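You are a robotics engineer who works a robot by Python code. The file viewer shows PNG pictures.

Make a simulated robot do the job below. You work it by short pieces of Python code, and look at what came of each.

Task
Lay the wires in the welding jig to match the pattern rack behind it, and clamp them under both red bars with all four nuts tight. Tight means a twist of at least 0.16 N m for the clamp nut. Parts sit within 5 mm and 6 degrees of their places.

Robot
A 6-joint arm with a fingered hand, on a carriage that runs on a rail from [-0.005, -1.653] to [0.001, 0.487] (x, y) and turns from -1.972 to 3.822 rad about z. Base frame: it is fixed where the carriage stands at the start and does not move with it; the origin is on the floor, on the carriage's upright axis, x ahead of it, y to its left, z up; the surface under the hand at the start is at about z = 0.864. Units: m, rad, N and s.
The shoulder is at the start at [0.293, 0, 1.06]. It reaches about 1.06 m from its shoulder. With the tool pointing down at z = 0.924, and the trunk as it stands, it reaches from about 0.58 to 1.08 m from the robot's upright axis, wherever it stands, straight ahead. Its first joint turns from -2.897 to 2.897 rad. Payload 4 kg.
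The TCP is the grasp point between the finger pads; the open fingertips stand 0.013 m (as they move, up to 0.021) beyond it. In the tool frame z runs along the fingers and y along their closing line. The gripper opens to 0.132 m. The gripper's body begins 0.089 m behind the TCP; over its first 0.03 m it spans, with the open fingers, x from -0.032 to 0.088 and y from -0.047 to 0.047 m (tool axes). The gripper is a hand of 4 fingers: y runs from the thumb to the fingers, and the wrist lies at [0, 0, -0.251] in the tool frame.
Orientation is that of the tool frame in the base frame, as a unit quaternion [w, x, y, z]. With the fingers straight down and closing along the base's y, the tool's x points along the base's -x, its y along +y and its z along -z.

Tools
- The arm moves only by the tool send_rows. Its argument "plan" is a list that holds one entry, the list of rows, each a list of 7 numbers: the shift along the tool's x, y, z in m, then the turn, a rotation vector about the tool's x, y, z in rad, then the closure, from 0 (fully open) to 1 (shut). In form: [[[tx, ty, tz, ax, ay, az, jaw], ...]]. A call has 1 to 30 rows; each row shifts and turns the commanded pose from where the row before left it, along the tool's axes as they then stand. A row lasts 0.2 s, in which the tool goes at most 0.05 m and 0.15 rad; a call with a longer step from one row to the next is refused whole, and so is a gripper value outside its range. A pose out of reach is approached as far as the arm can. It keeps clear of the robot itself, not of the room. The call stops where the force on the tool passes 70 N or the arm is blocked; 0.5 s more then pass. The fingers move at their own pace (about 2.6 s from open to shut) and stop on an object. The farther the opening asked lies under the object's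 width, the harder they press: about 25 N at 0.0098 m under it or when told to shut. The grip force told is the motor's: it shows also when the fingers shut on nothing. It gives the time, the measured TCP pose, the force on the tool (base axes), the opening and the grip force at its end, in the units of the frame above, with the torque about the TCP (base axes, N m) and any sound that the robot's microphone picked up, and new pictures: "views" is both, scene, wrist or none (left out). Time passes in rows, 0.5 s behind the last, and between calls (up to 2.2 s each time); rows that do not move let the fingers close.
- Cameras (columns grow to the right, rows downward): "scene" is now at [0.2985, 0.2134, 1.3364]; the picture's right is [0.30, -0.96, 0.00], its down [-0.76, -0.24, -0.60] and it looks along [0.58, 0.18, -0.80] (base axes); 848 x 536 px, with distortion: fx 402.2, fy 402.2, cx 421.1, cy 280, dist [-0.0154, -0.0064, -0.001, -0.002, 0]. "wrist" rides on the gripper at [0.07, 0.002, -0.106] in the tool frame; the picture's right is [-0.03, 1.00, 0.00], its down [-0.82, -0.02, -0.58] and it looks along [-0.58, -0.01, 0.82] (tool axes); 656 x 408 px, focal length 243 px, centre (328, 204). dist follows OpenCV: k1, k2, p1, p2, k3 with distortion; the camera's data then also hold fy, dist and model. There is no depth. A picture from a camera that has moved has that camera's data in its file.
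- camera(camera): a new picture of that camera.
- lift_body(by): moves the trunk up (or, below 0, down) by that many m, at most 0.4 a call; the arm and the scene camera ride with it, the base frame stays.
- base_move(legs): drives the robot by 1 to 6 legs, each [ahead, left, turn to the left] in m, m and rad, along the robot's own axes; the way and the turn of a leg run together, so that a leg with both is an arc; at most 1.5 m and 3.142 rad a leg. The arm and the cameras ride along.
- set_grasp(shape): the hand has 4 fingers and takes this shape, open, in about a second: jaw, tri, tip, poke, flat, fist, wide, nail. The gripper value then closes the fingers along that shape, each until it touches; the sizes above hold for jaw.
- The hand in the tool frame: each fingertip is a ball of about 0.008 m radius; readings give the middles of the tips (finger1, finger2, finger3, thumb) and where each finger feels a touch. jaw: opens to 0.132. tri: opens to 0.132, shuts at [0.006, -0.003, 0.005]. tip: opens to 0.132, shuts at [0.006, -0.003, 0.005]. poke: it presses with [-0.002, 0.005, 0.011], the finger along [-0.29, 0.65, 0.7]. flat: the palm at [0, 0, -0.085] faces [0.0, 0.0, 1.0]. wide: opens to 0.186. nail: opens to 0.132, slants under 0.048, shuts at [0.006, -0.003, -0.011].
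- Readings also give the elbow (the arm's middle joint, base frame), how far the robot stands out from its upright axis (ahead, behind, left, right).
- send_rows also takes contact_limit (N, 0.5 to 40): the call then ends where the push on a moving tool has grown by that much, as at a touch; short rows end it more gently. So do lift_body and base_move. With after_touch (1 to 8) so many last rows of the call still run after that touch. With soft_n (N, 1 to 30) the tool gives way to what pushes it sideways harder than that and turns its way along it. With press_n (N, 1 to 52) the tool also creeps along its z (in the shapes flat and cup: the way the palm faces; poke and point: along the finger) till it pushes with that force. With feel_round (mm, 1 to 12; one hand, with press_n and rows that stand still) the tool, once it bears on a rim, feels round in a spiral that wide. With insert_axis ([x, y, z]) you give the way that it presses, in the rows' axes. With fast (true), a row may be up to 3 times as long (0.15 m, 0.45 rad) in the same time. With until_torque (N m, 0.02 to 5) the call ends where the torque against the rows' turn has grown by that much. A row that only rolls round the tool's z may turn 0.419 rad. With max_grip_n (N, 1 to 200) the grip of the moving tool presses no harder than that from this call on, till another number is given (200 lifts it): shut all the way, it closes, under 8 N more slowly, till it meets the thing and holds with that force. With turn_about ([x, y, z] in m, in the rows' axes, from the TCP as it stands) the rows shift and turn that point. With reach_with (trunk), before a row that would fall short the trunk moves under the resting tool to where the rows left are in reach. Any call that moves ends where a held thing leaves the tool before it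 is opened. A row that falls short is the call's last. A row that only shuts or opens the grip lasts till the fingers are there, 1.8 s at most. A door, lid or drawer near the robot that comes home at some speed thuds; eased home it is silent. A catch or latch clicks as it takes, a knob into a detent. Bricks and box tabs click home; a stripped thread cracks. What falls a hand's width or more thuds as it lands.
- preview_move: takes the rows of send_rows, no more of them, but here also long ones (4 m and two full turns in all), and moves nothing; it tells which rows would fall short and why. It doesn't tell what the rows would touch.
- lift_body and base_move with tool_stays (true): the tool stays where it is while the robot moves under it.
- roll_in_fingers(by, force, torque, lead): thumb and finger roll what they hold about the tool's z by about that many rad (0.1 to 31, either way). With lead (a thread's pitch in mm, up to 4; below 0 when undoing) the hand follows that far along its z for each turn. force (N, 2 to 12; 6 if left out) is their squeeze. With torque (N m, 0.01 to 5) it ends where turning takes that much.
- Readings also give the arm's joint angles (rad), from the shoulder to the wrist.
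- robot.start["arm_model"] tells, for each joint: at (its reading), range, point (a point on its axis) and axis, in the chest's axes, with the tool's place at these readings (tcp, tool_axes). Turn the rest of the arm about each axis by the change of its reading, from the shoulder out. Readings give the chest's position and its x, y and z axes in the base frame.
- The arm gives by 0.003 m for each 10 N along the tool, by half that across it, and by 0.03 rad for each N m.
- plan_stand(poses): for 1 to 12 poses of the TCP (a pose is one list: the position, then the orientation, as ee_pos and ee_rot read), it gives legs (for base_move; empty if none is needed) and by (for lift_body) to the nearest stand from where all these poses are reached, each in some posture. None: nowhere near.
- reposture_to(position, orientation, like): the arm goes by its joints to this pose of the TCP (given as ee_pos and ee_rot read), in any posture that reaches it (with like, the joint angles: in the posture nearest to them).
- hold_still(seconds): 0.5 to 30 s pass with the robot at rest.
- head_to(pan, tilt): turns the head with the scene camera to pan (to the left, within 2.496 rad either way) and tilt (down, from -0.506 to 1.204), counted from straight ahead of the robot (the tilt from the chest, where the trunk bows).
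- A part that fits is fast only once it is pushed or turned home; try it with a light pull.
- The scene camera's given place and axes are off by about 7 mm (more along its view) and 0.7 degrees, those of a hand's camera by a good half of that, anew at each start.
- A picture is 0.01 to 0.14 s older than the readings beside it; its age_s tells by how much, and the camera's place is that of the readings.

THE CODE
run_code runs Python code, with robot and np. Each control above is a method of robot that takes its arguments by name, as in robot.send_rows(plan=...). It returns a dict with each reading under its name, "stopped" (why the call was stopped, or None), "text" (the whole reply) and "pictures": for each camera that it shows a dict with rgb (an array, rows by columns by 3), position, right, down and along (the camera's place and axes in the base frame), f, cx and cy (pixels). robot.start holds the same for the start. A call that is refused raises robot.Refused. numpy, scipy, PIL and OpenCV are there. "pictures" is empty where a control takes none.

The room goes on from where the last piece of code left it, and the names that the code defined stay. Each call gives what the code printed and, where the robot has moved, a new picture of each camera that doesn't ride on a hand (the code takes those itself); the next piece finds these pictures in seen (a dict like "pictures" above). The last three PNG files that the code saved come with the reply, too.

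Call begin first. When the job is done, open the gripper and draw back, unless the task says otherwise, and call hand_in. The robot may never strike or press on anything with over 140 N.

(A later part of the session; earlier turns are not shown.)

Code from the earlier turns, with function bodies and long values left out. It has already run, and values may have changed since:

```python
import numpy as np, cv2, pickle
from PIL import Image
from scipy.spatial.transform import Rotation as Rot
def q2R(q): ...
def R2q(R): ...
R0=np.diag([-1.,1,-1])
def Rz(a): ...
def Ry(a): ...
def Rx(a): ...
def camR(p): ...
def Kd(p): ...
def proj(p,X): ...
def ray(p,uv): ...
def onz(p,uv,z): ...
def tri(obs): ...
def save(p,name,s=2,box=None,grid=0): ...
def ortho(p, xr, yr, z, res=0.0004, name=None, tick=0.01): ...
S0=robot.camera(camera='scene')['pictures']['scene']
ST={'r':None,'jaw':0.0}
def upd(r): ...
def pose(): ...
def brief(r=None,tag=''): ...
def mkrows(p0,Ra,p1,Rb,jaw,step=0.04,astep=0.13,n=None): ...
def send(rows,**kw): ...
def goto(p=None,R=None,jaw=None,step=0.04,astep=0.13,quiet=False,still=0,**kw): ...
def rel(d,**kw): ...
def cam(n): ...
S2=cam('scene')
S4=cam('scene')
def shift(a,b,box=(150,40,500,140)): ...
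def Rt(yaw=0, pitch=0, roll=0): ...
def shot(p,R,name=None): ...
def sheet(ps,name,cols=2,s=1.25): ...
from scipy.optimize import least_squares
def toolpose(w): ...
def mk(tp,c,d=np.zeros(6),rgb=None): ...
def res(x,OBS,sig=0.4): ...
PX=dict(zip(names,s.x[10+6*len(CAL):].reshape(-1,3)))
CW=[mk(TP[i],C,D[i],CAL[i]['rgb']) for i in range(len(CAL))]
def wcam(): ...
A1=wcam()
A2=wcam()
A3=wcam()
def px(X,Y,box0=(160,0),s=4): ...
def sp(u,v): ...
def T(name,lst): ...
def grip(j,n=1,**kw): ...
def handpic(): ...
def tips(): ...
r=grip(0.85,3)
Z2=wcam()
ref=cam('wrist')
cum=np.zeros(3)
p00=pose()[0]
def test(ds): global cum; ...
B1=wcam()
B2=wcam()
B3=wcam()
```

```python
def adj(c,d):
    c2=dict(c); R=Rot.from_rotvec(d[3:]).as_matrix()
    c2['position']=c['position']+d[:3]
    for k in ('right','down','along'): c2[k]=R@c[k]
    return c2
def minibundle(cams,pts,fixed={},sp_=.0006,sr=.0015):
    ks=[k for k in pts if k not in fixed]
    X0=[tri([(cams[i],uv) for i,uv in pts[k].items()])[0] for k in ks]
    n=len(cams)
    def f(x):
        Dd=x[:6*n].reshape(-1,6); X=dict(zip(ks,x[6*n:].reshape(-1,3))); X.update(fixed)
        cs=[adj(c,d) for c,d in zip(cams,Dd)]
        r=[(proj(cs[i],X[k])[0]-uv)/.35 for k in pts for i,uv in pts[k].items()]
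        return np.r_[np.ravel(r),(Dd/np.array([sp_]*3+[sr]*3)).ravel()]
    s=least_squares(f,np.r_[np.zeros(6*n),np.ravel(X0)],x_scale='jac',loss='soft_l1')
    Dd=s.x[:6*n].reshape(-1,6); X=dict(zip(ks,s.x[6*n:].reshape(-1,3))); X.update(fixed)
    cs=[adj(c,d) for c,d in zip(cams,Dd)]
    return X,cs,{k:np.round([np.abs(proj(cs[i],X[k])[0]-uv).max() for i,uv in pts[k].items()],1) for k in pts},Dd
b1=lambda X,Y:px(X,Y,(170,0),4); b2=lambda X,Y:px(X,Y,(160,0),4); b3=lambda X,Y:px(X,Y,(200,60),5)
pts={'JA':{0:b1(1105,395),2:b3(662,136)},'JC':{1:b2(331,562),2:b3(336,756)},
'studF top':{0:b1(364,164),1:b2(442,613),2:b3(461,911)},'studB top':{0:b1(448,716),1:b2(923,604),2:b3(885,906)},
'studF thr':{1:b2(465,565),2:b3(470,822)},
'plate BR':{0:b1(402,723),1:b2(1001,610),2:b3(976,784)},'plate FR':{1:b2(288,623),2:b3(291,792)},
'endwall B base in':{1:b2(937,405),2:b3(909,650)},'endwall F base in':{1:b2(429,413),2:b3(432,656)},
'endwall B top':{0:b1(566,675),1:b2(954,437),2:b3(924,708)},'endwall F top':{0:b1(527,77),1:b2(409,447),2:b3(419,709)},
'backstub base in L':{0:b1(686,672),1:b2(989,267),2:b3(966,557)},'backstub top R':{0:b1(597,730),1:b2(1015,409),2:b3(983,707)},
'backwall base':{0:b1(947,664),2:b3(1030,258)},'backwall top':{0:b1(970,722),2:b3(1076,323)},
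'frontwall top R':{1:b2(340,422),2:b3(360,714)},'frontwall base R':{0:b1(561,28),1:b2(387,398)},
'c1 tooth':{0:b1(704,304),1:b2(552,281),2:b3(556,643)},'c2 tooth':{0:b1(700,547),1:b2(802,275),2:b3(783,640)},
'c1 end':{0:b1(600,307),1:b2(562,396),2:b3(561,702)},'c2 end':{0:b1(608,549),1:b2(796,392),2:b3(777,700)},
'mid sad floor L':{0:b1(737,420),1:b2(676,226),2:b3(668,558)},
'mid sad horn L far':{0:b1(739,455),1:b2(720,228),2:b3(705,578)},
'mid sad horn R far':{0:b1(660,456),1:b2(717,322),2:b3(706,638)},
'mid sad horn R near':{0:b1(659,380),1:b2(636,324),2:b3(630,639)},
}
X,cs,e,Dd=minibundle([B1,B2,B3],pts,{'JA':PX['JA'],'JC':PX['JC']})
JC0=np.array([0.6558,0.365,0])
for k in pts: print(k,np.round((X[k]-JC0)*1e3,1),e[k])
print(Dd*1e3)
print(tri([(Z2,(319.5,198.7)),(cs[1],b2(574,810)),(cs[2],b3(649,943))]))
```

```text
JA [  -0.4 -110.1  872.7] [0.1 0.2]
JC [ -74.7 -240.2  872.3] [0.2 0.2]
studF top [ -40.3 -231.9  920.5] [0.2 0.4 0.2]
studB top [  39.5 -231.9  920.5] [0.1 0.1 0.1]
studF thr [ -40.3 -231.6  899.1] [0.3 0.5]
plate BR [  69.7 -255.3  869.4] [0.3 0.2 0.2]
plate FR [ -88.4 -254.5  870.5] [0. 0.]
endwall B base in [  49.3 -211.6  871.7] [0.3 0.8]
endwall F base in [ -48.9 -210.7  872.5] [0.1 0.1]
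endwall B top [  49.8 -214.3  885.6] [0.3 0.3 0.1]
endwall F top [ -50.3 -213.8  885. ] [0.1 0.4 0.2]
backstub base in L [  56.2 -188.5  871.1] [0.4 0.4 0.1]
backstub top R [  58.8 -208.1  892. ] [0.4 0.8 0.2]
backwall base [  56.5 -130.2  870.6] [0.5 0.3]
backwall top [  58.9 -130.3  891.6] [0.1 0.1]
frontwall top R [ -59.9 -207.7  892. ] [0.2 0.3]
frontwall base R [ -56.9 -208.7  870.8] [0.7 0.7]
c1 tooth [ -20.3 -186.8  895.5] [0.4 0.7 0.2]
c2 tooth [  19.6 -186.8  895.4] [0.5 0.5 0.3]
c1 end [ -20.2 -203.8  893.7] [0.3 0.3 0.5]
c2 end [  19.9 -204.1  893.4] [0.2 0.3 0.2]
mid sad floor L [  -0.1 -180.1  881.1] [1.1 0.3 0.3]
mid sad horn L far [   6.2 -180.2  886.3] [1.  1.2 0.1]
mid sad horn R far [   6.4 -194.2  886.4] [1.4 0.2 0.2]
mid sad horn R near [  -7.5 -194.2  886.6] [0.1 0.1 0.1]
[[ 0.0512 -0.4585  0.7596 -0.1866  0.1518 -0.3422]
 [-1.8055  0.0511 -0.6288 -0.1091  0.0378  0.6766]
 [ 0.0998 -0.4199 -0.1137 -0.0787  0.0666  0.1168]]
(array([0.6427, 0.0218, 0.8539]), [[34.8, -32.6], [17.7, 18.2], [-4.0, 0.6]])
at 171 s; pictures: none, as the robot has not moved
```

```python
from scipy.optimize import minimize
from scipy.ndimage import map_coordinates, gaussian_filter
JX,JY,JA_=0.6558,0.365,np.radians(-0.1)
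def J(x,y,z):  # jig mm -> base
    x=np.asarray(x,float)*1e-3;y=np.asarray(y,float)*1e-3
    return np.stack(np.broadcast_arrays(JX+x*np.cos(JA_)-y*np.sin(JA_),JY+x*np.sin(JA_)+y*np.cos(JA_),np.asarray(z,float)),-1)
def toJ(P):
    P=np.asarray(P,float); d=P[...,:2]-[JX,JY]
    return np.stack([(d[...,0]*np.cos(JA_)+d[...,1]*np.sin(JA_))*1e3,(-d[...,0]*np.sin(JA_)+d[...,1]*np.cos(JA_))*1e3,P[...,2]*1e3],-1)
ZC=0.8955
def samp(img,uv): return map_coordinates(img,[uv[:,1],uv[:,0]],order=1,mode='nearest')
def locate(c,verbose=True):
    # edge pairs on the comb teeth: returns the camera corrected into the jig frame
    im=c['rgb'].astype(np.float32); f=gaussian_filter(np.clip(im[...,0]-im[...,2],0,110),0.5)
    E=[];N=[]
    for cx in (-20,20):
        for k in range(-9,9):
            yc=22*k+11
            for s in (-1,1):
                for t in (-4,0,4): E.append((cx+4*s,yc+t,ZC)); N.append((s,0))
                for t in (-2,2): E.append((cx+t,yc+8*s,ZC-0.002)); N.append((0,s))
    E=np.array(E);N=np.array(N,float)
    P=J(E[:,0],E[:,1],E[:,2]); Pn=J(E[:,0]+N[:,0],E[:,1]+N[:,1],E[:,2])-P
    v=P-c['position']; dep=v@c['along']; uv=proj(c,P)
    H,W=f.shape
    ok=(dep>0.03)&(uv[:,0]>6)&(uv[:,0]<W-6)&(uv[:,1]>4)&(uv[:,1]<H-4)
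    vn=v/np.linalg.norm(v,axis=1)[:,None]; ok&=(-vn[:,2]>0.7)
    P=P[ok];Pn=Pn[ok]
    cc=c; d=np.zeros(6)
    for it,rng in enumerate((3.0,1.8,1.2)):
        ts=np.arange(-rng-1,rng+1.01,0.2)
        pr=np.array([samp(f,proj(cc,P+Pn*t)) for t in ts]).T
        g=pr[:,:-4]-pr[:,4:]; tg=ts[2:-2]
        g=g*(np.abs(tg)<=rng)
        j=g.argmax(1); gm=g.max(1); inside=samp(f,proj(cc,P-Pn*3))
        good=(gm>12)&(inside>35)&(np.abs(tg[j])<rng-.15)
        if good.sum()<25: print('locate failed',good.sum()); return c
        w=np.clip(g-gm[:,None]*0.6,0,None)*(np.abs(tg[None]-tg[j][:,None])<0.9); tm=(w*tg).sum(1)/np.maximum(w.sum(1),1e-6)
        uvm=proj(cc,(P+Pn*tm[:,None])[good]); Pg=P[good];Ng=Pn[good]*1e3
        vv=ray(c,uvm)
        def rs(d):
            v2=vv@Rot.from_rotvec(d[3:]).as_matrix().T; o=c['position']+d[:3]
            Q=o+v2*((Pg[:,2]-o[2])/v2[:,2])[:,None]
            return np.r_[((Q-Pg)*Ng).sum(1)/0.0005,d/np.array([.002,.002,.0007,.0012,.0012,.002])]
        s=least_squares(rs,d,loss='soft_l1',x_scale=1e-3); d=s.x; cc=adj(c,d)
    if verbose: print('locate n',good.sum(),'d',np.round(d[:3]*1e3,2),np.round(np.degrees(d[3:]),2),'rms mm %.2f'%(np.std(s.fun[:-6])*.5))
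    if 'tp' in c:
        p,R=c['tp']; Rd=Rot.from_rotvec(d[3:]).as_matrix(); cc['tp']=(cc['position']+Rd@(p-c['position']),Rd@R)
    return cc
for c in [CW[0],CW[1],CW[2],CW[9],CW[12],CW[13],CW[15],CW[16],CW[22],A1,A2,A3,B1,B2,B3]: locate(c)
goto([0.70,0.30,1.0],Rt(-90),quiet=True)
goto([0.82,0.365,0.97],Rt(-90),still=1)
L1=wcam(); save(L1,'a.png',2)
goto([0.88,0.24,0.97],Rt(-90),still=1)
L2=wcam(); save(L2,'b.png',2)
goto([0.86,0.55,0.97],Rt(-90),still=1)
L3=wcam(); save(L3,'c.png',2)
```

```text
locate n 205 d [ 0.35  0.02 -0.28] [-0.01  0.02  0.03] rms mm 0.28
locate n 258 d [-0.03 -0.14 -0.69] [-0.03 -0.02  0.01] rms mm 0.17
locate n 134 d [ 0.15 -0.56 -0.04] [ 0.03 -0.02  0.06] rms mm 0.16
locate n 130 d [-0.04  0.28 -0.07] [-0.04 -0.02  0.08] rms mm 0.18
locate n 74 d [-0.13  0.25  0.9 ] [-0.   -0.    0.04] rms mm 0.17
locate n 165 d [-0.43  0.24  0.97] [-0.02  0.01  0.1 ] rms mm 0.25
locate n 245 d [0.1  0.64 0.  ] [-0.05  0.02  0.09] rms mm 0.14
locate n 114 d [-0.17 -0.05  0.79] [-0.01  0.01  0.01] rms mm 0.13
locate n 146 d [ 0.33 -0.12 -0.49] [-0.01  0.02  0.07] rms mm 0.28
locate n 268 d [ 0.02 -0.13  0.08] [ 0.03 -0.02  0.03] rms mm 0.15
locate n 79 d [-0.74 -0.26  0.43] [-0.01 -0.01  0.06] rms mm 0.20
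locate n 123 d [-0.1  -0.32  0.65] [-0.01 -0.    0.28] rms mm 0.13
locate n 131 d [ 0.11 -0.43  0.29] [-0.01 -0.02  0.06] rms mm 0.21
locate n 40 d [-1.77  0.15 -0.3 ] [0.   0.01 0.02] rms mm 0.13
locate n 99 d [ 0.06 -0.48 -0.21] [ 0.01 -0.    0.04] rms mm 0.20
 pos [0.8187 0.3643 0.9682] rv [ -0.4  -0.3 -90.2] F [-0.1, 0.4, 0.5] T [-0.03, 0.01, 0.01] w 0.1313 g 0.1 stop None
 pos [0.8779 0.2409 0.9706] rv [  0.5   0.5 -90.2] F [0.3, -0.4, 0.0] T [0.0, 0.0, -0.01] w 0.1313 g 0.1 stop None
 pos [0.8576 0.5486 0.9669] rv [ -0.3  -0.3 -89.8] F [0.2, 0.3, 0.5] T [0.01, 0.0, -0.02] w 0.1313 g 0.1 stop None
at 177 s; pictures: scene, a.png, b.png, c.png
```

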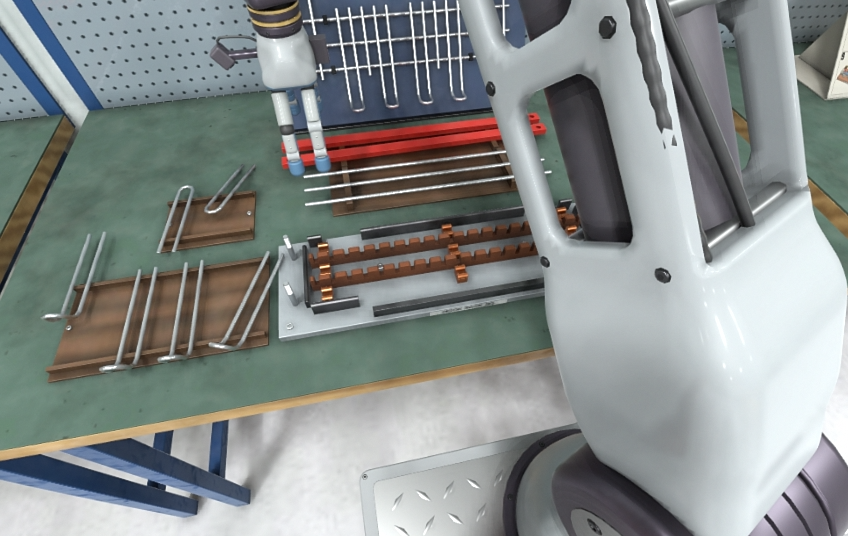

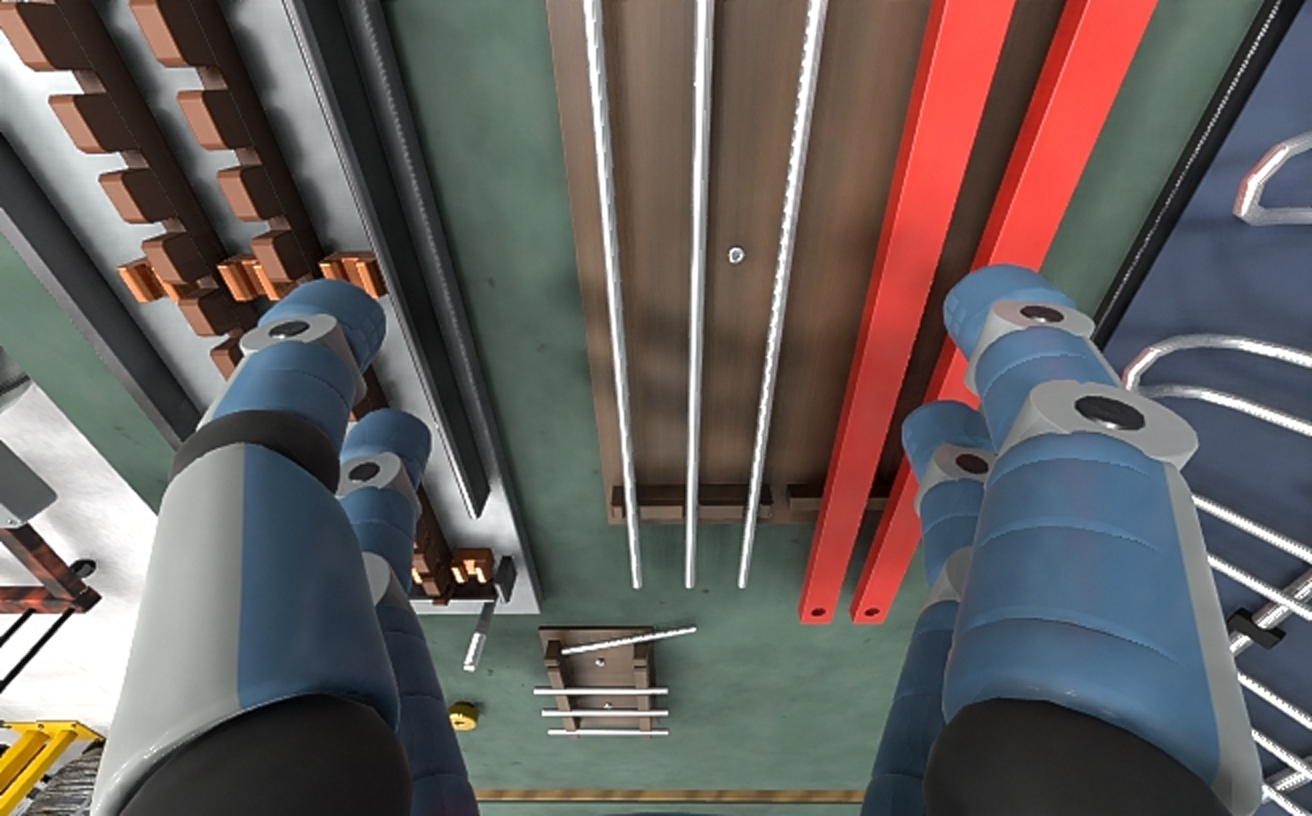

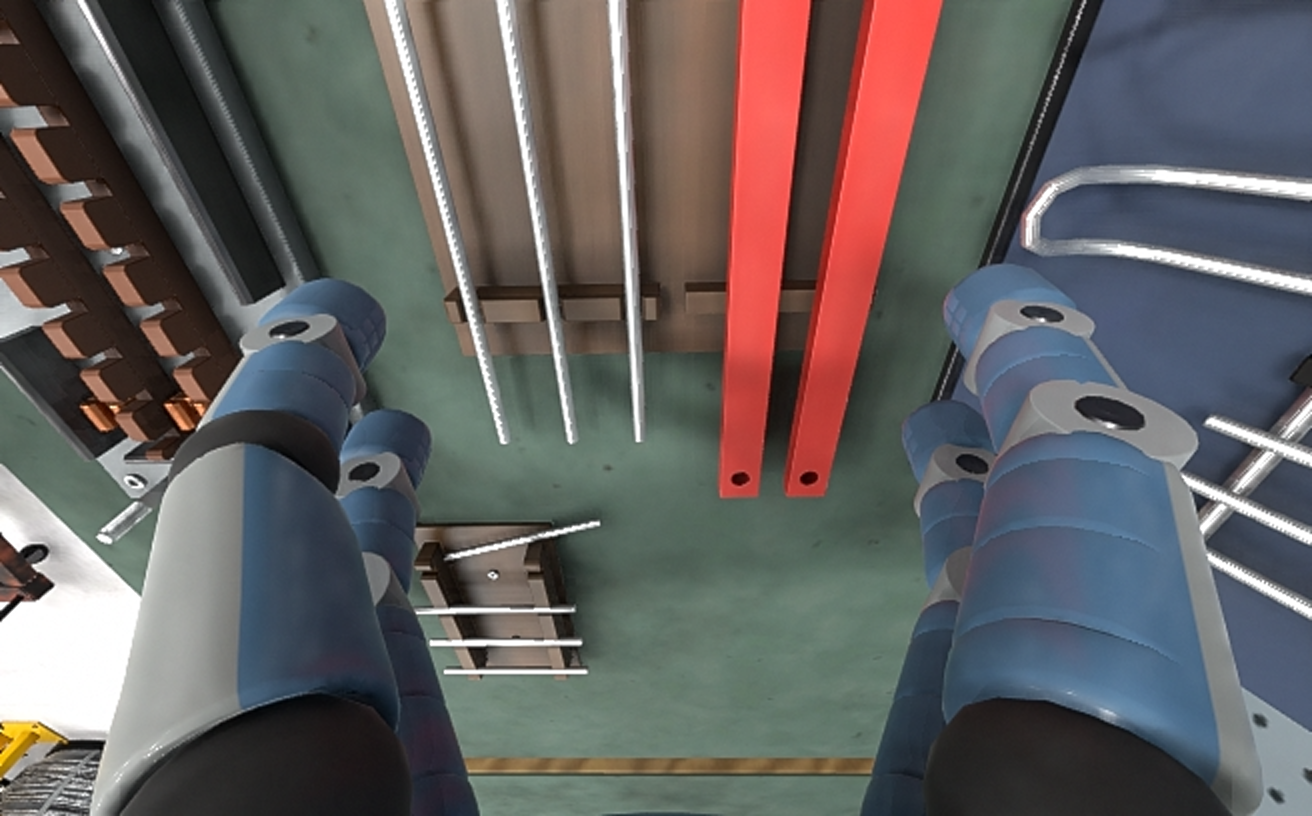

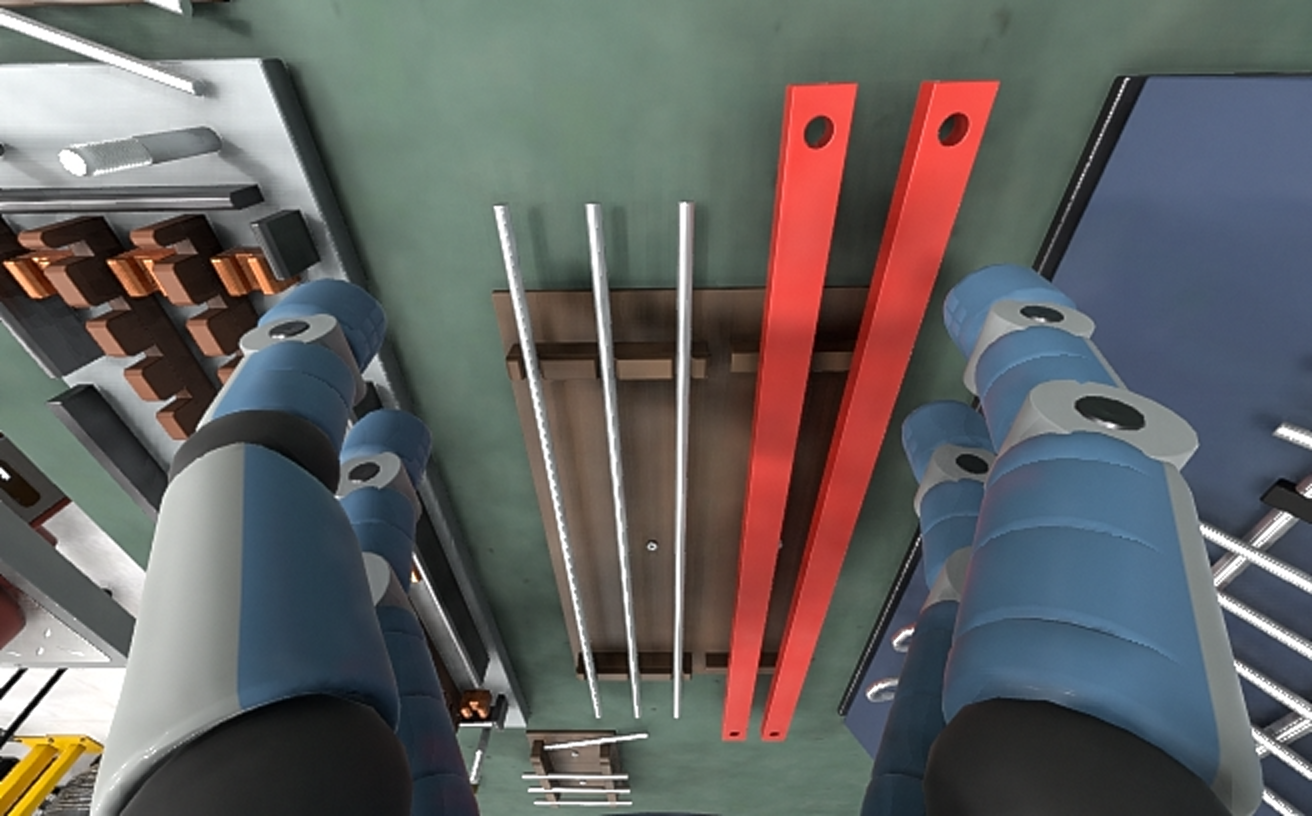

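```python
JA_=np.radians(-0.15)
def fingermask(c):
    im=c['rgb'].astype(int); m=((im[...,2]-im[...,0])>28).astype(np.uint8)
    return cv2.dilate(m,np.ones((5,5),np.uint8))
def wireobs(c,P0,P1,rng=4.0,n=24,r=2.5,lo=0.04,hi=0.96):
    im=gaussian_filter(c['rgb'].min(2).astype(np.float32),0.4); fm=fingermask(c); H,W=im.shape
    P=P0+(P1-P0)*np.linspace(lo,hi,n)[:,None]; a=(P1-P0)/np.linalg.norm(P1-P0)
    v=P-c['position']; N=np.cross(a,v); N/=np.linalg.norm(N,axis=1)[:,None]
    uv=proj(c,P); ok=((v@c['along'])>0.03)&(uv[:,0]>8)&(uv[:,0]<W-8)&(uv[:,1]>3)&(uv[:,1]<H-3)
    out=[]
    for p,nn,u in zip(P[ok],N[ok],uv[ok]):
        ts=np.arange(-rng-r-1.6,rng+r+1.61,0.1); q=proj(c,p+nn*ts[:,None]*1e-3)
        if samp(fm.astype(np.float32),q).max()>0.5: continue
        pr=samp(im,q); pr=np.minimum(pr,np.percentile(pr,20)+70)
        g=np.zeros_like(pr); g[6:-6]=pr[12:]-pr[:-12]
        k=int(round(r*10)); sc=np.full(len(ts),-1e3); i=np.arange(k+6,len(ts)-k-6)
        sc[i]=np.sqrt(np.clip(g[i-k],0,None)*np.clip(-g[i+k],0,None))
        j=sc.argmax()
        if sc[j]<12: continue
        w=np.clip(sc-0.75*sc[j],0,None); t=(w*ts).sum()/w.sum()
        out.append(proj(c,p+nn*t*1e-3)[0])
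    return np.array(out).reshape(-1,2)
def fitwire(cams,P0,P1,rng=3.5,zsig=0.003,verbose=True,**kw):
    P0=np.array(P0,float);P1=np.array(P1,float); a=(P1-P0)/np.linalg.norm(P1-P0)
    e1=np.cross([0,0,1],a); e1/=np.linalg.norm(e1); e2=np.cross(a,e1); x=np.zeros(4)
    ends=lambda x:(P0+e1*x[0]+e2*x[1],P1+e1*x[2]+e2*x[3])
    for rg in (rng,1.8):
        ob=[(c,wireobs(c,*ends(x),rng=rg,**kw)) for c in cams]; ob=[(c,ray(c,u)) for c,u in ob if len(u)]
        if not ob: print('no obs'); return P0,P1
        def rs(x):
            A,B=ends(x); r=[]
            for c,v in ob:
                n=np.cross(v,B-A); n/=np.linalg.norm(n,axis=1)[:,None]; r.append((n@(A-c['position']))/0.0004/np.sqrt(max(len(v),6)/6))
            return np.r_[np.concatenate(r),x/np.array([.01,zsig,.01,zsig])]
        s=least_squares(rs,x,loss='cauchy',x_scale=1e-3); x=s.x
    A,B=ends(x)
    if verbose: print('wire',np.round(A,4),np.round(B,4),'n',[len(v) for c,v in ob],'res %.2f'%np.median(np.abs(s.fun[:-4])))
    return A,B
def onwire(c,uv,A,B):
    v=ray(c,uv)[0]; a=(B-A)/np.linalg.norm(B-A); t=np.linalg.lstsq(np.c_[a,-v],c['position']-A,rcond=None)[0]; return A+a*t[0]
LW=[]
h=lambda X,Y:((X+.5)/2-.5,(Y+.5)/2-.5)
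for x,uL,uR in [(0.7985,(501,206),(504,444)),(0.8318,(593,204),(572,443)),(0.865,(686,202),(639,441))]:
    A,B=fitwire([L1,L2,L3,CW[5],CW[6],CW[4],CW[1],CW[12],CW[13]],[x,0.155,0.879],[x,0.574,0.879]); LW.append((A,B))
    print(onwire(L3,h(*uL),A,B),onwire(L2,h(*uR),A,B))
```

```text
wire [0.7971 0.155  0.8789] [0.7989 0.574  0.8784] n [17, 10, 22, 23, 22, 9, 17, 6, 18] res 0.30
[0.7989 0.5725 0.8784] [0.7971 0.1522 0.8789]
wire [0.8311 0.155  0.8785] [0.8328 0.574  0.8783] n [17, 10, 22, 24, 24, 9, 19, 6, 10] res 0.42
[0.8328 0.5726 0.8783] [0.8311 0.1517 0.8785]
wire [0.8653 0.155  0.8783] [0.8669 0.574  0.8782] n [17, 9, 22, 19, 20, 8, 21, 6, 7] res 0.44
[0.8669 0.5727 0.8782] [0.8653 0.1521 0.8783]
at 177 s; pictures: none, as the robot has not moved
```

```python
o=[ortho(c,(0.785,0.88),(0.555,0.595),0.8785,res=0.00015,tick=0.005) for c in [CW[4],CW[5],CW[2],L3,CW[19],CW[17]]]
o2=[ortho(c,(0.785,0.88),(0.135,0.175),0.8785,res=0.00015,tick=0.005) for c in [CW[6],CW[7],CW[9],L2,CW[12],CW[14]]]
Image.fromarray(np.vstack([np.hstack([x[:,:266] for x in o]),np.hstack([x[:,:266] for x in o2])])).save('a.png')
```

```text
at 177 s; pictures: a.png
```

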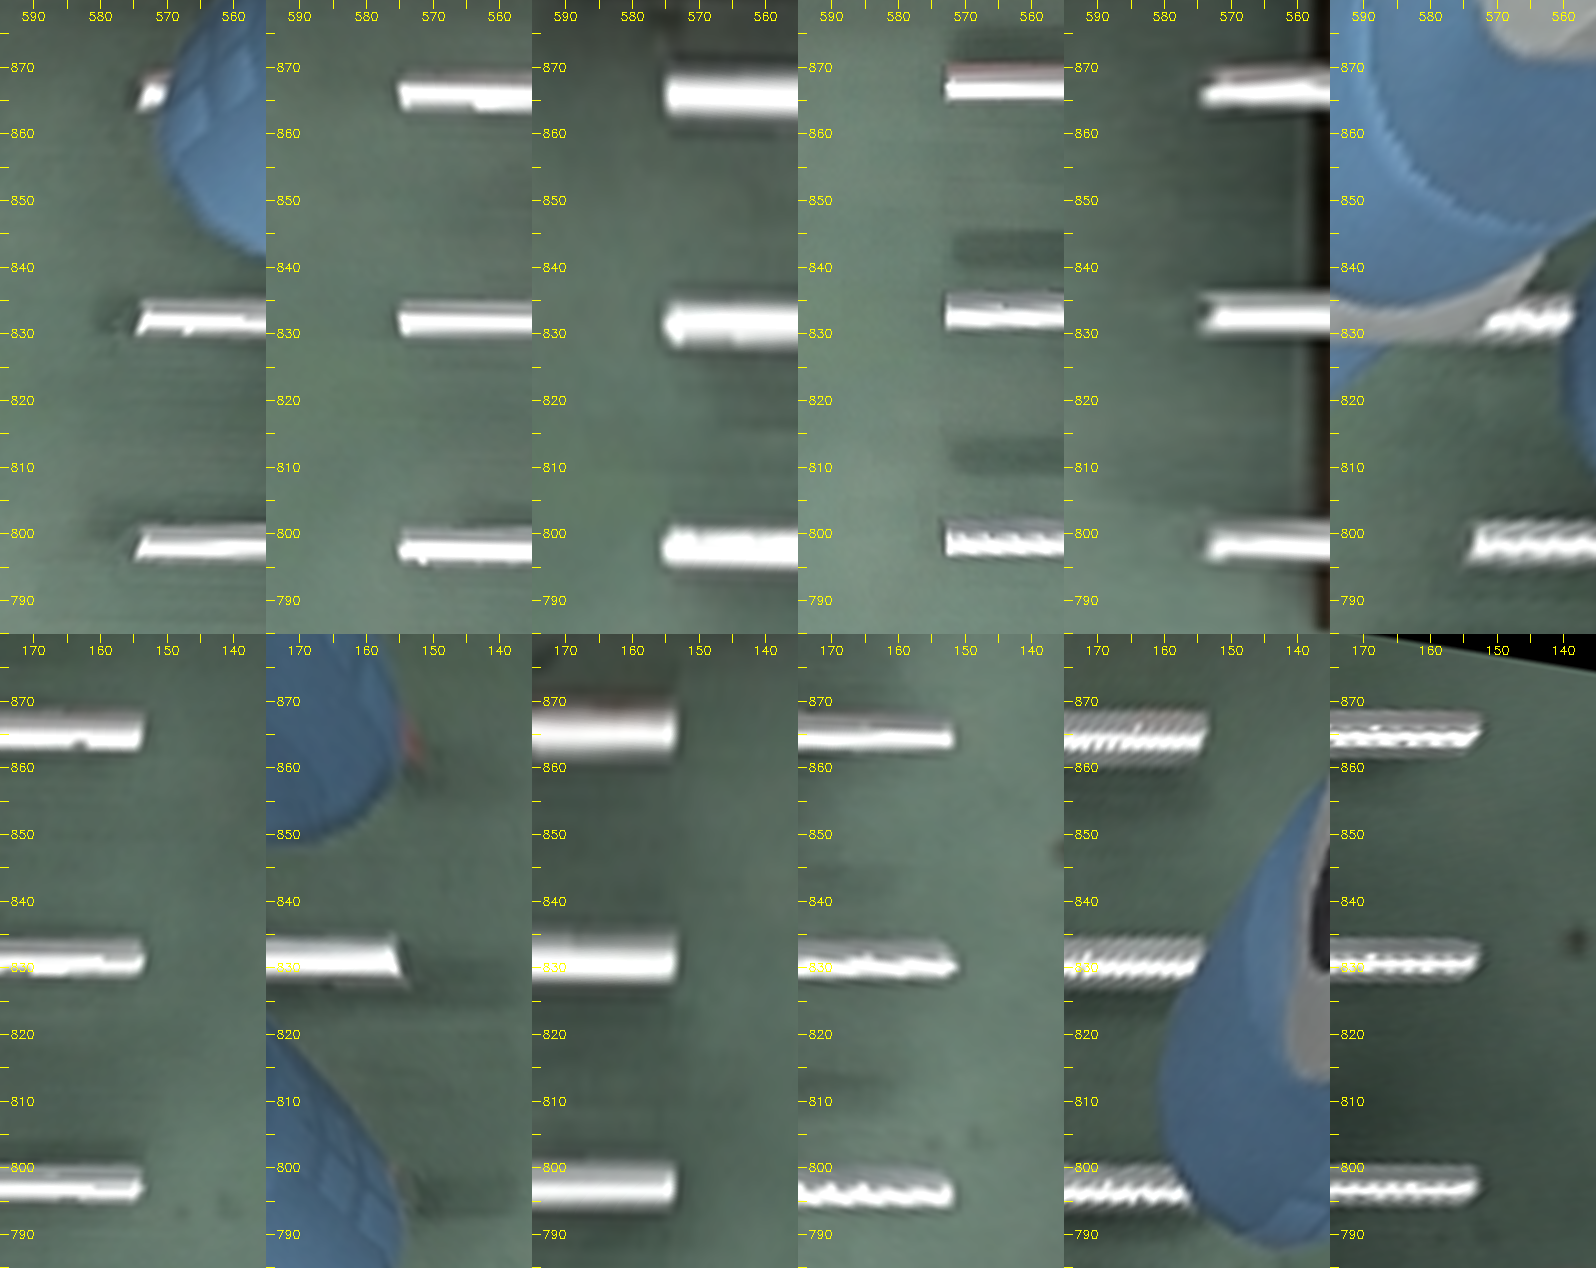

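```python
lib3=r'''
ST['cmd']=pose()
def resync(): ST['cmd']=pose()
def send(rows,gain=0.35,**kw):
    p,R=ST['cmd']; moved=False
    for i in range(0,len(rows),30):
        ch=rows[i:i+30]
        r=upd(robot.send_rows(plan=[ch],**kw))
        for row in ch:
            p=p+R@np.array(row[:3]); R=R@Rot.from_rotvec(row[3:6]).as_matrix()
            moved|=np.abs(row[:6]).max()>1e-6
        if r['stopped']: break
    ST['jaw']=rows[-1][6]
    pm,Rm=pose()
    if r['stopped'] or 'press_n' in kw or 'soft_n' in kw or np.linalg.norm(pm-p)>0.008: ST['cmd']=(pm,Rm)
    elif moved: ST['cmd']=(p+gain*(pm-p),Rot.from_rotvec(gain*Rot.from_matrix(Rm@R.T).as_rotvec()).as_matrix()@R)
    return r
def goto(p=None,R=None,jaw=None,step=0.04,astep=0.13,quiet=False,still=0,ease=False,**kw):
    p0,Ra=ST['cmd']
    if p is None:p=p0
    if R is None:R=Ra
    if jaw is None: jaw=ST['jaw']
    p=np.array(p,float)
    if ease:
        rv=Rot.from_matrix(Ra.T@R).as_rotvec(); n=max(2,int(np.ceil(1.57*max(np.linalg.norm(p-p0)/step,np.linalg.norm(rv)/astep))))
        s=(1-np.cos(np.linspace(0,np.pi,n+1)))/2; rows=[]
        for a,b in zip(s[:-1],s[1:]):
            Rc=Ra@Rot.from_rotvec(rv*a).as_matrix(); rows.append([float(x) for x in (*(Rc.T@(p-p0)*(b-a)),*(rv*(b-a)),jaw)])
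    else: rows=mkrows(p0,Ra,p,R,jaw,step,astep)
    r=send(rows+[[0.]*6+[float(jaw)]]*still,**kw)
    if not quiet or r['stopped']: brief(r)
    return r
def rel(d,**kw):
    p,R=ST['cmd']; return goto(p+np.array(d),R,**kw)
def nudge(d,rv=(0,0,0),**kw):
    p,R=ST['cmd']; return goto(p+np.array(d),Rot.from_rotvec(rv).as_matrix()@R,**kw)
def fine(p,R,tol=0.0009,atol=0.35,n=4,quiet=False):
    p=np.array(p,float)
    for i in range(n):
        pm,Rm=pose(); e=p-pm; rv=Rot.from_matrix(R@Rm.T).as_rotvec()
        if np.abs(e).max()<tol and np.degrees(np.abs(rv).max())<atol: break
        nudge(e*0.7,rv*0.7,quiet=True)
    if not quiet: brief(tag='fine%d'%i)
def jawfor(w): return float(np.clip(1-w/0.132,0,1))
def touch(): return [l for l in ST['r']['text'].split('\n') if l.startswith('touch') or 'sound' in l or 'heard' in l]
def tool2(c,Pt):
    p,R=c['tp']; return p+np.array(Pt)@R.T
def intool(c,P):
    p,R=c['tp']; return (np.array(P)-p)@R
'''
open('lib3.py','w').write(lib3); exec(lib3)
upd(robot.head_to(pan=-0.25,tilt=0.85))
RL=Rt(-90.22)
goto([0.798,0.364,0.95],RL,jaw=jawfor(0.017),still=10)
goto([0.798,0.364,0.905],RL,still=1)
fine([0.798,0.364,0.905],RL); print(tips())
w=wcam(); save(w,'a.png',2)
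A,B=fitwire([w],*LW[0],zsig=0.0003); print(intool(w,[A,B]))
```

```text
pos [0.8007 0.366  0.9529] rv [ -0.   -0.1 -90.2] F [0.0, -0.2, 0.3] T [0.01, 0.0, -0.01] w 0.0163 g 0.1 stop None
 pos [0.8015 0.3633 0.9056] rv [ -0.1  -0.1 -90.2] F [-0.5, -1.0, -0.8] T [-0.02, -0.03, 0.02] w 0.0162 g 0.1 stop None
fine1 pos [0.7985 0.3645 0.9049] rv [ -0.   -0.1 -90.2] F [0.6, 0.3, 0.9] T [0.01, -0.02, 0.02] w 0.0162 g 0.0 stop None
gapA 17.9 gapB 16.4 midA -0.1 midB -0.6 z [4.6 5.9 4.3 5.3]
wire [0.7976 0.155  0.8789] [0.7999 0.574  0.8784] n [15] res 0.11
[[-0.2091 -0.0007  0.0261]
 [ 0.2099  0.0002  0.026 ]]
at 182 s; pictures: scene, a.png
```

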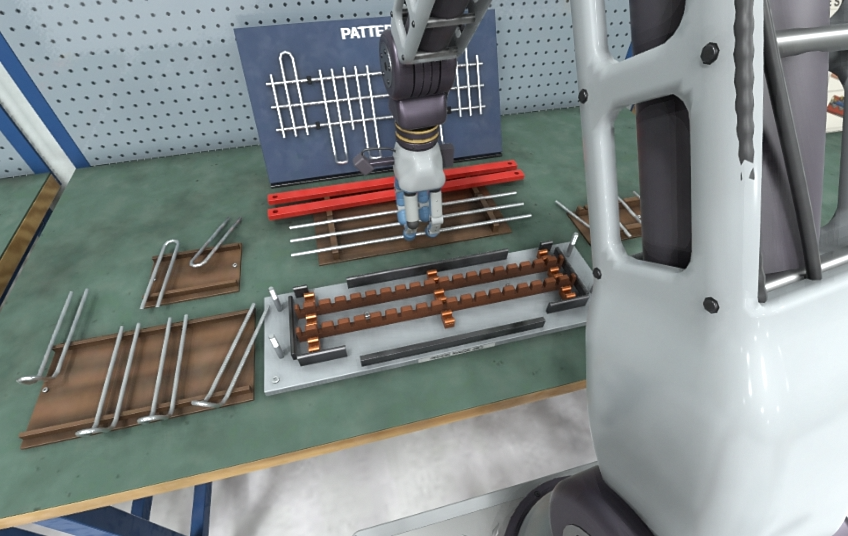

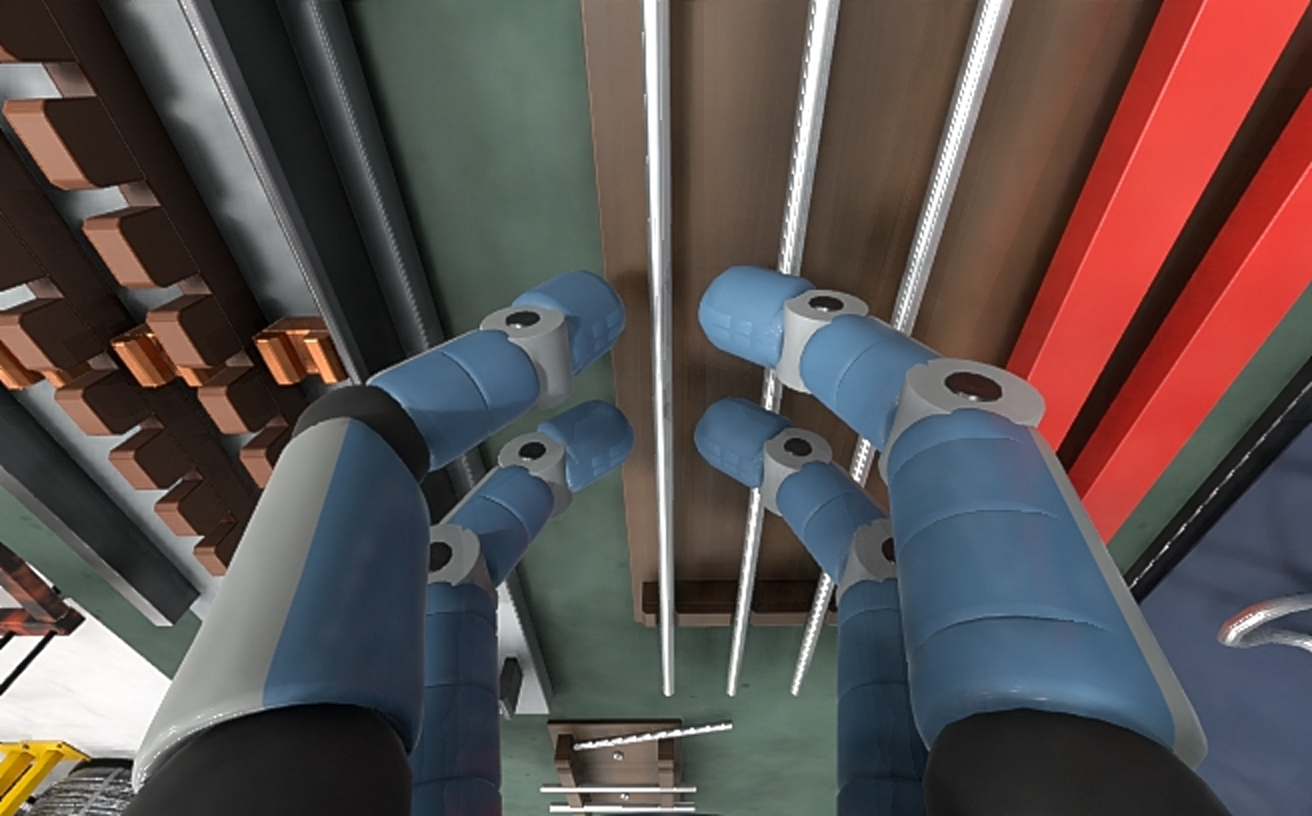

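```python
goto([0.7985,0.364,0.882],RL,step=0.005,contact_limit=4)
fine([0.7985,0.364,0.882],RL); print(tips(),touch())
G0=wcam(); 
A,B=fitwire([G0],*LW[0],zsig=0.0003); print(intool(G0,[A,B]))
r=grip(1.0,3,max_grip_n=10); print(r['text'])
G1=wcam(); sheet([G0,G1],'a.png',2,1.3)
```

```text
pos [0.8002 0.3637 0.8829] rv [ -0.   -0.3 -90.2] F [-0.9, 0.1, 2.4] T [0.02, -0.05, -0.01] w 0.0162 g 0.1 stop None
fine1 pos [0.7986 0.3636 0.8815] rv [ -0.   -0.3 -90.2] F [-1.1, 0.5, 1.3] T [0.0, -0.02, -0.02] w 0.0169 g 0.1 stop None
gapA 16.8 gapB 17.2 midA -0.6 midB -0.2 z [5.1 5.8 4.3 5.3] ['touch: [[0.0174, 0.032, 0.0003], [-0.0183, 0.0322, 0.0013], -, -]']
wire [0.7979 0.155  0.8789] [0.8001 0.574  0.8784] n [14] res 0.12
[[-0.2083 -0.0002  0.0031]
 [ 0.2107  0.0007  0.0027]]
t: 186.5
ee_pos: [0.7988, 0.3638, 0.881]
ee_rot: [0.002, 0.709, 0.706, -0.001]
contact_force: [-0.8, 0.2, 0.4]
mean force: [-0.19, -0.14, 0.29]
wrist_torque: [-0.03, -0.02, 0.01]
gripper_width: 0.0001
grasp_force: 10.0
shape: jaw
fingertips: [[0.0177, 0.0024, 0.0029], [-0.0186, 0.0049, 0.0043], [-0.0177, -0.0044, 0.0043], [0.0175, -0.0055, 0.0044]]
joint angles: [-0.086, 0.522, 0.0, 1.967, -0.002, 0.651, 0.091]
elbow: [0.5389, 0.3379, 1.4088]
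joints allow a turn about the tool's z of: [2.793, -2.967]
trunk travel left (down, up): [-0.375, 0.253]
robot x, y, heading: [0.0037, 0.3193, -0.002]
stands out: [0.851, 0.3, 0.398, 2.203]
chest position: [0.2943, 0.3214, 1.0606]
chest axes: [[1.0, 0.0012, 0.0], [-0.0012, 1.0, 0.0], [0.0, 0.0, 1.0]]
head pan, tilt: [-0.248, 0.85]
at 186 s; pictures: scene, a.png
```

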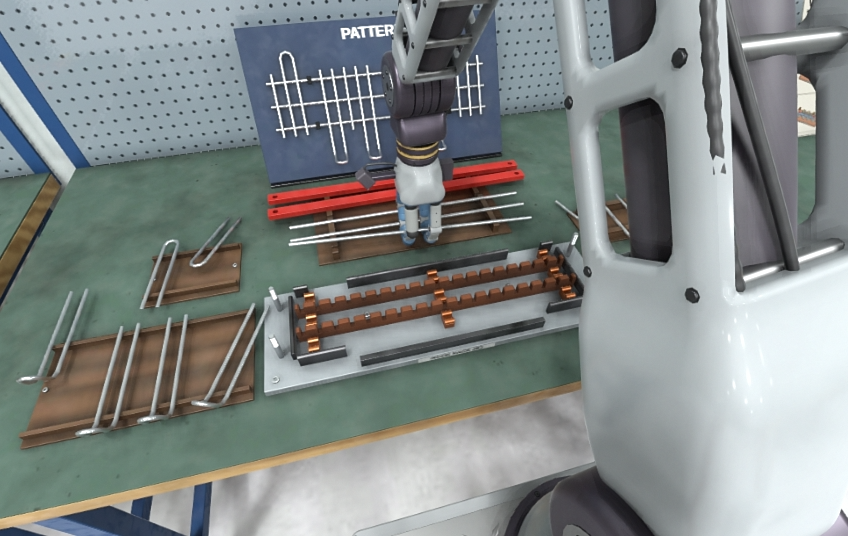

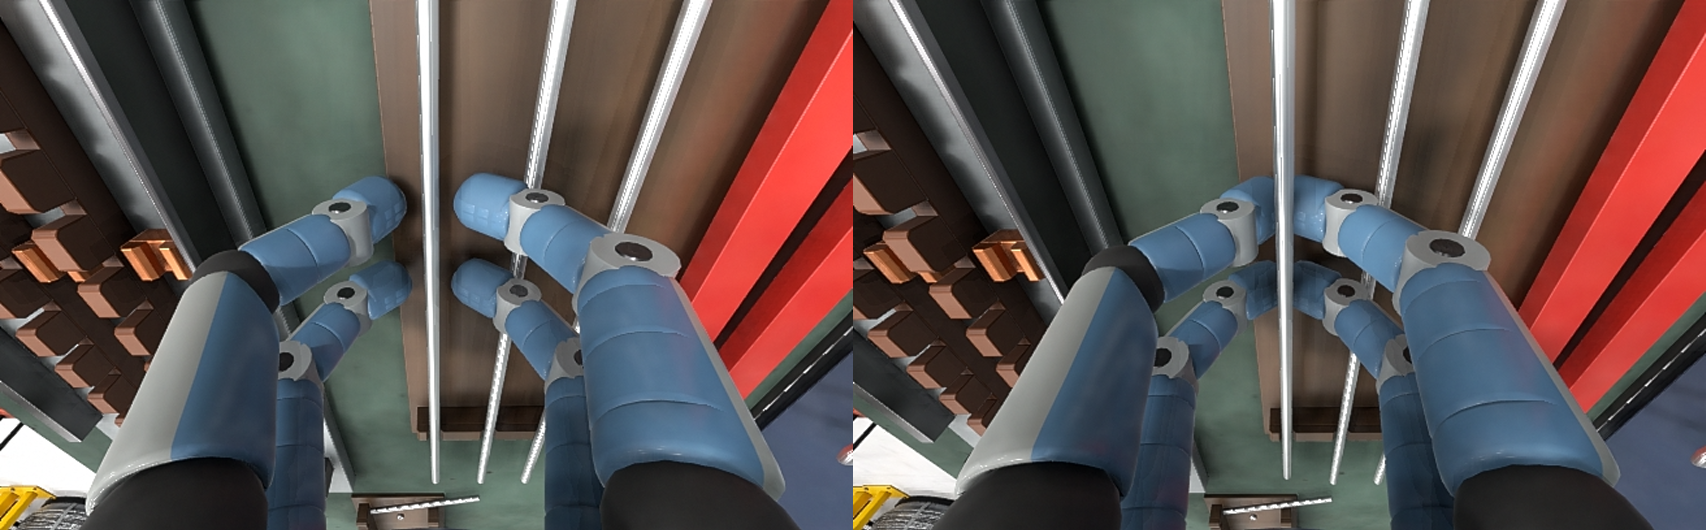

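```python
so=[(S2,dict(JC=(1162,622),JD=(452,618),N1=(1228,612),N2=(1409,572),N3=(1334,668),N4=(1457,646),SA=(1226,437),SB=(1321,438),HA=(457,389),KB=(83,550),R1L=(558,298),R1R=(1073,296),R2L=(567,269),R2R=(1068,273))),
(S4,dict(JC=(1394,621),JD=(691,618),N1=(1457,611),N2=(1623,572),N3=(1569,667),HA=(646,389),KB=(298,550),SA=(1417,438),R1L=(738,297),R1R=(1250,297),R2L=(741,268),R2R=(1239,273))),
(S0,dict(JC=(1088,690),JD=(446,519),N1=(1162,701),N2=(1387,712),N3=(1257,787),N4=(1412,802),SA=(1239,526),SB=(1348,551),HA=(530,328),KB=(199,397),R1L=(640,264),R1R=(1128,353),R2L=(660,241),R2R=(1132,330)))]
def smk(s,x):
    Rc=camR(s).T; R2=Rc@Rot.from_rotvec(x[3:6]).as_matrix(); c=dict(s)
    c['position']=s['position']+Rc@x[:3]; c['right'],c['down'],c['along']=R2.T; return c
def rs(x):
    r=[(proj(adj(smk(s,x[:6]),x[6+6*i:12+6*i]),PX[k])[0]-h(*uv))/0.5 for i,(s,d) in enumerate(so) for k,uv in d.items()]
    return np.r_[np.ravel(r),(x[6:].reshape(-1,6)/np.array([.0006]*3+[.0015]*3)).ravel()]
s=least_squares(rs,np.zeros(24),x_scale=1e-3,loss='soft_l1'); CS=s.x[:6]; print(CS,s.x[6:].reshape(-1,6)*1e3,np.std(s.fun[:-18])*.5)
def scam(loc=True):
    c=smk(cam('scene'),CS); return c
Sx=scam()
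def overlay(c,segs=(),pts=(),s=3,box=None,name=None,col=(255,0,255)):
    im=save(c,None,s,box); x0,y0=(0,0) if box is None else (max(int(box[0]),0),max(int(box[1]),0))
    f=lambda P:((proj(c,P)-[x0,y0]+.5)*s-.5)
    for A,B in segs:
        q=f(np.array(A)+(np.array(B)-np.array(A))*np.linspace(0,1,12)[:,None]); cv2.polylines(im,[np.int32(q*16)],False,col,1,cv2.LINE_AA,4)
    for P in pts:
        q=f(P)[0]; cv2.drawMarker(im,(int(round(q[0])),int(round(q[1]))),(0,255,0),cv2.MARKER_CROSS,9,1)
    if name: Image.fromarray(im).save(name)
    return im
overlay(Sx,LW,list(PX.values()),5,(260,150,600,400),'a.png')
A,B=fitwire([Sx,G1],[0.798,0.154,0.878],[0.799,0.574,0.895],rng=6,zsig=0.01); print(intool(G1,[A,B,(A+B)/2]))
```

```text
[ 0.0048 -0.005  -0.0025 -0.0109  0.0053 -0.0002] [[-0.1632  0.0581  0.0881 -0.0884  0.1637  0.2619]
 [ 0.0529  0.1201 -0.0105 -0.3414 -0.1599  0.3633]
 [ 0.1587 -0.1402 -0.0748  0.4352  0.1248 -0.6552]] 0.3491161989726863
wire [0.797  0.1542 0.8741] [0.8019 0.5738 0.9001] n [20, 11] res 0.11
[[-0.2093 -0.0013  0.0076]
 [ 0.2103  0.0024 -0.0196]
 [ 0.0005  0.0005 -0.006 ]]
at 186 s; pictures: a.png
```

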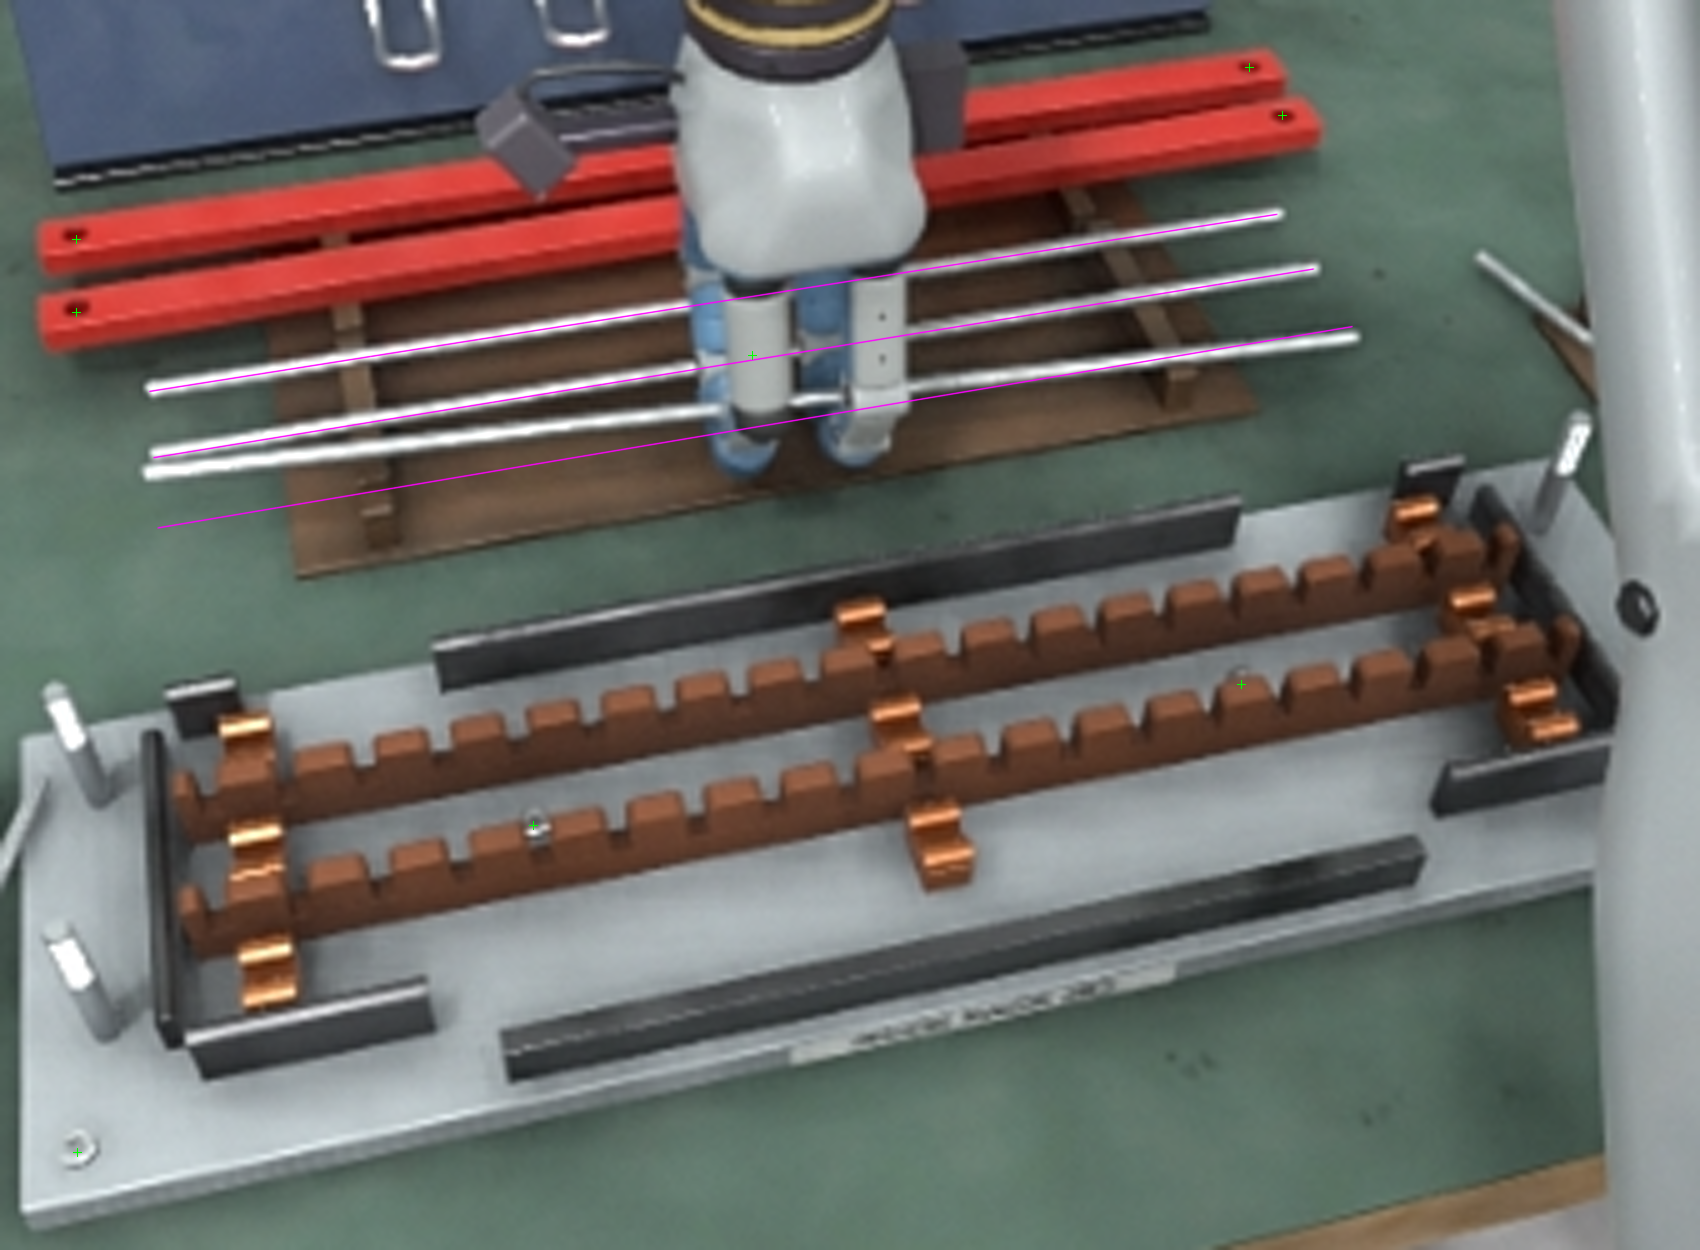

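```python
def ramp(j1,n=6,still=1,**kw):
    j0=ST['jaw']; return send([[0,0,0,0,0,0,float(j)] for j in np.linspace(j0,j1,n+1)[1:]]+[[0,0,0,0,0,0,float(j1)]]*still,**kw)
ramp(jawfor(0.012),1); print(tips(),touch()); brief()
Sx=scam(); w=wcam()
A,B=fitwire([Sx,w],*LW[0],rng=4,zsig=0.005); print(intool(w,[A,B,(A+B)/2]))
goto([0.7985,0.364,0.8838],RL,quiet=True); fine([0.7985,0.364,0.8838],RL,tol=0.0007)
Sx=scam(); w=wcam()
A,B=fitwire([Sx,w],*LW[0],rng=4,zsig=0.005); print(intool(w,[A,B,(A+B)/2]))
print(tips(),touch())
save(w,'a.png',1.5)
```

```text
gapA 12.4 gapB 11.5 midA -0.2 midB -0.1 z [4.5 4.8 5.4 4.4] []
 pos [0.7988 0.3637 0.8813] rv [ -0.   -0.1 -90.2] F [-0.5, 0.2, -0.1] T [0.01, 0.01, -0.03] w 0.0122 g 0.0 stop None
wire [0.7982 0.155  0.8782] [0.7996 0.574  0.8782] n [19, 14] res 0.07
[[-0.2084 -0.0002  0.0035]
 [ 0.2106  0.      0.0029]
 [ 0.0011 -0.0001  0.0032]]
fine1 pos [0.798  0.3636 0.8845] rv [  0.1  -0.  -90.1] F [0.1, 0.7, -0.4] T [-0.04, -0.01, 0.04] w 0.0123 g 0.1 stop None
wire [0.7974 0.155  0.8789] [0.799  0.574  0.8788] n [19, 15] res 0.07
[[-0.208  -0.0004  0.0052]
 [ 0.211   0.0003  0.0052]
 [ 0.0015 -0.0001  0.0052]]
gapA 12.4 gapB 11.5 midA -0.2 midB -0.1 z [4.5 4.8 5.4 4.4] []
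at 189 s; pictures: scene, a.png
```

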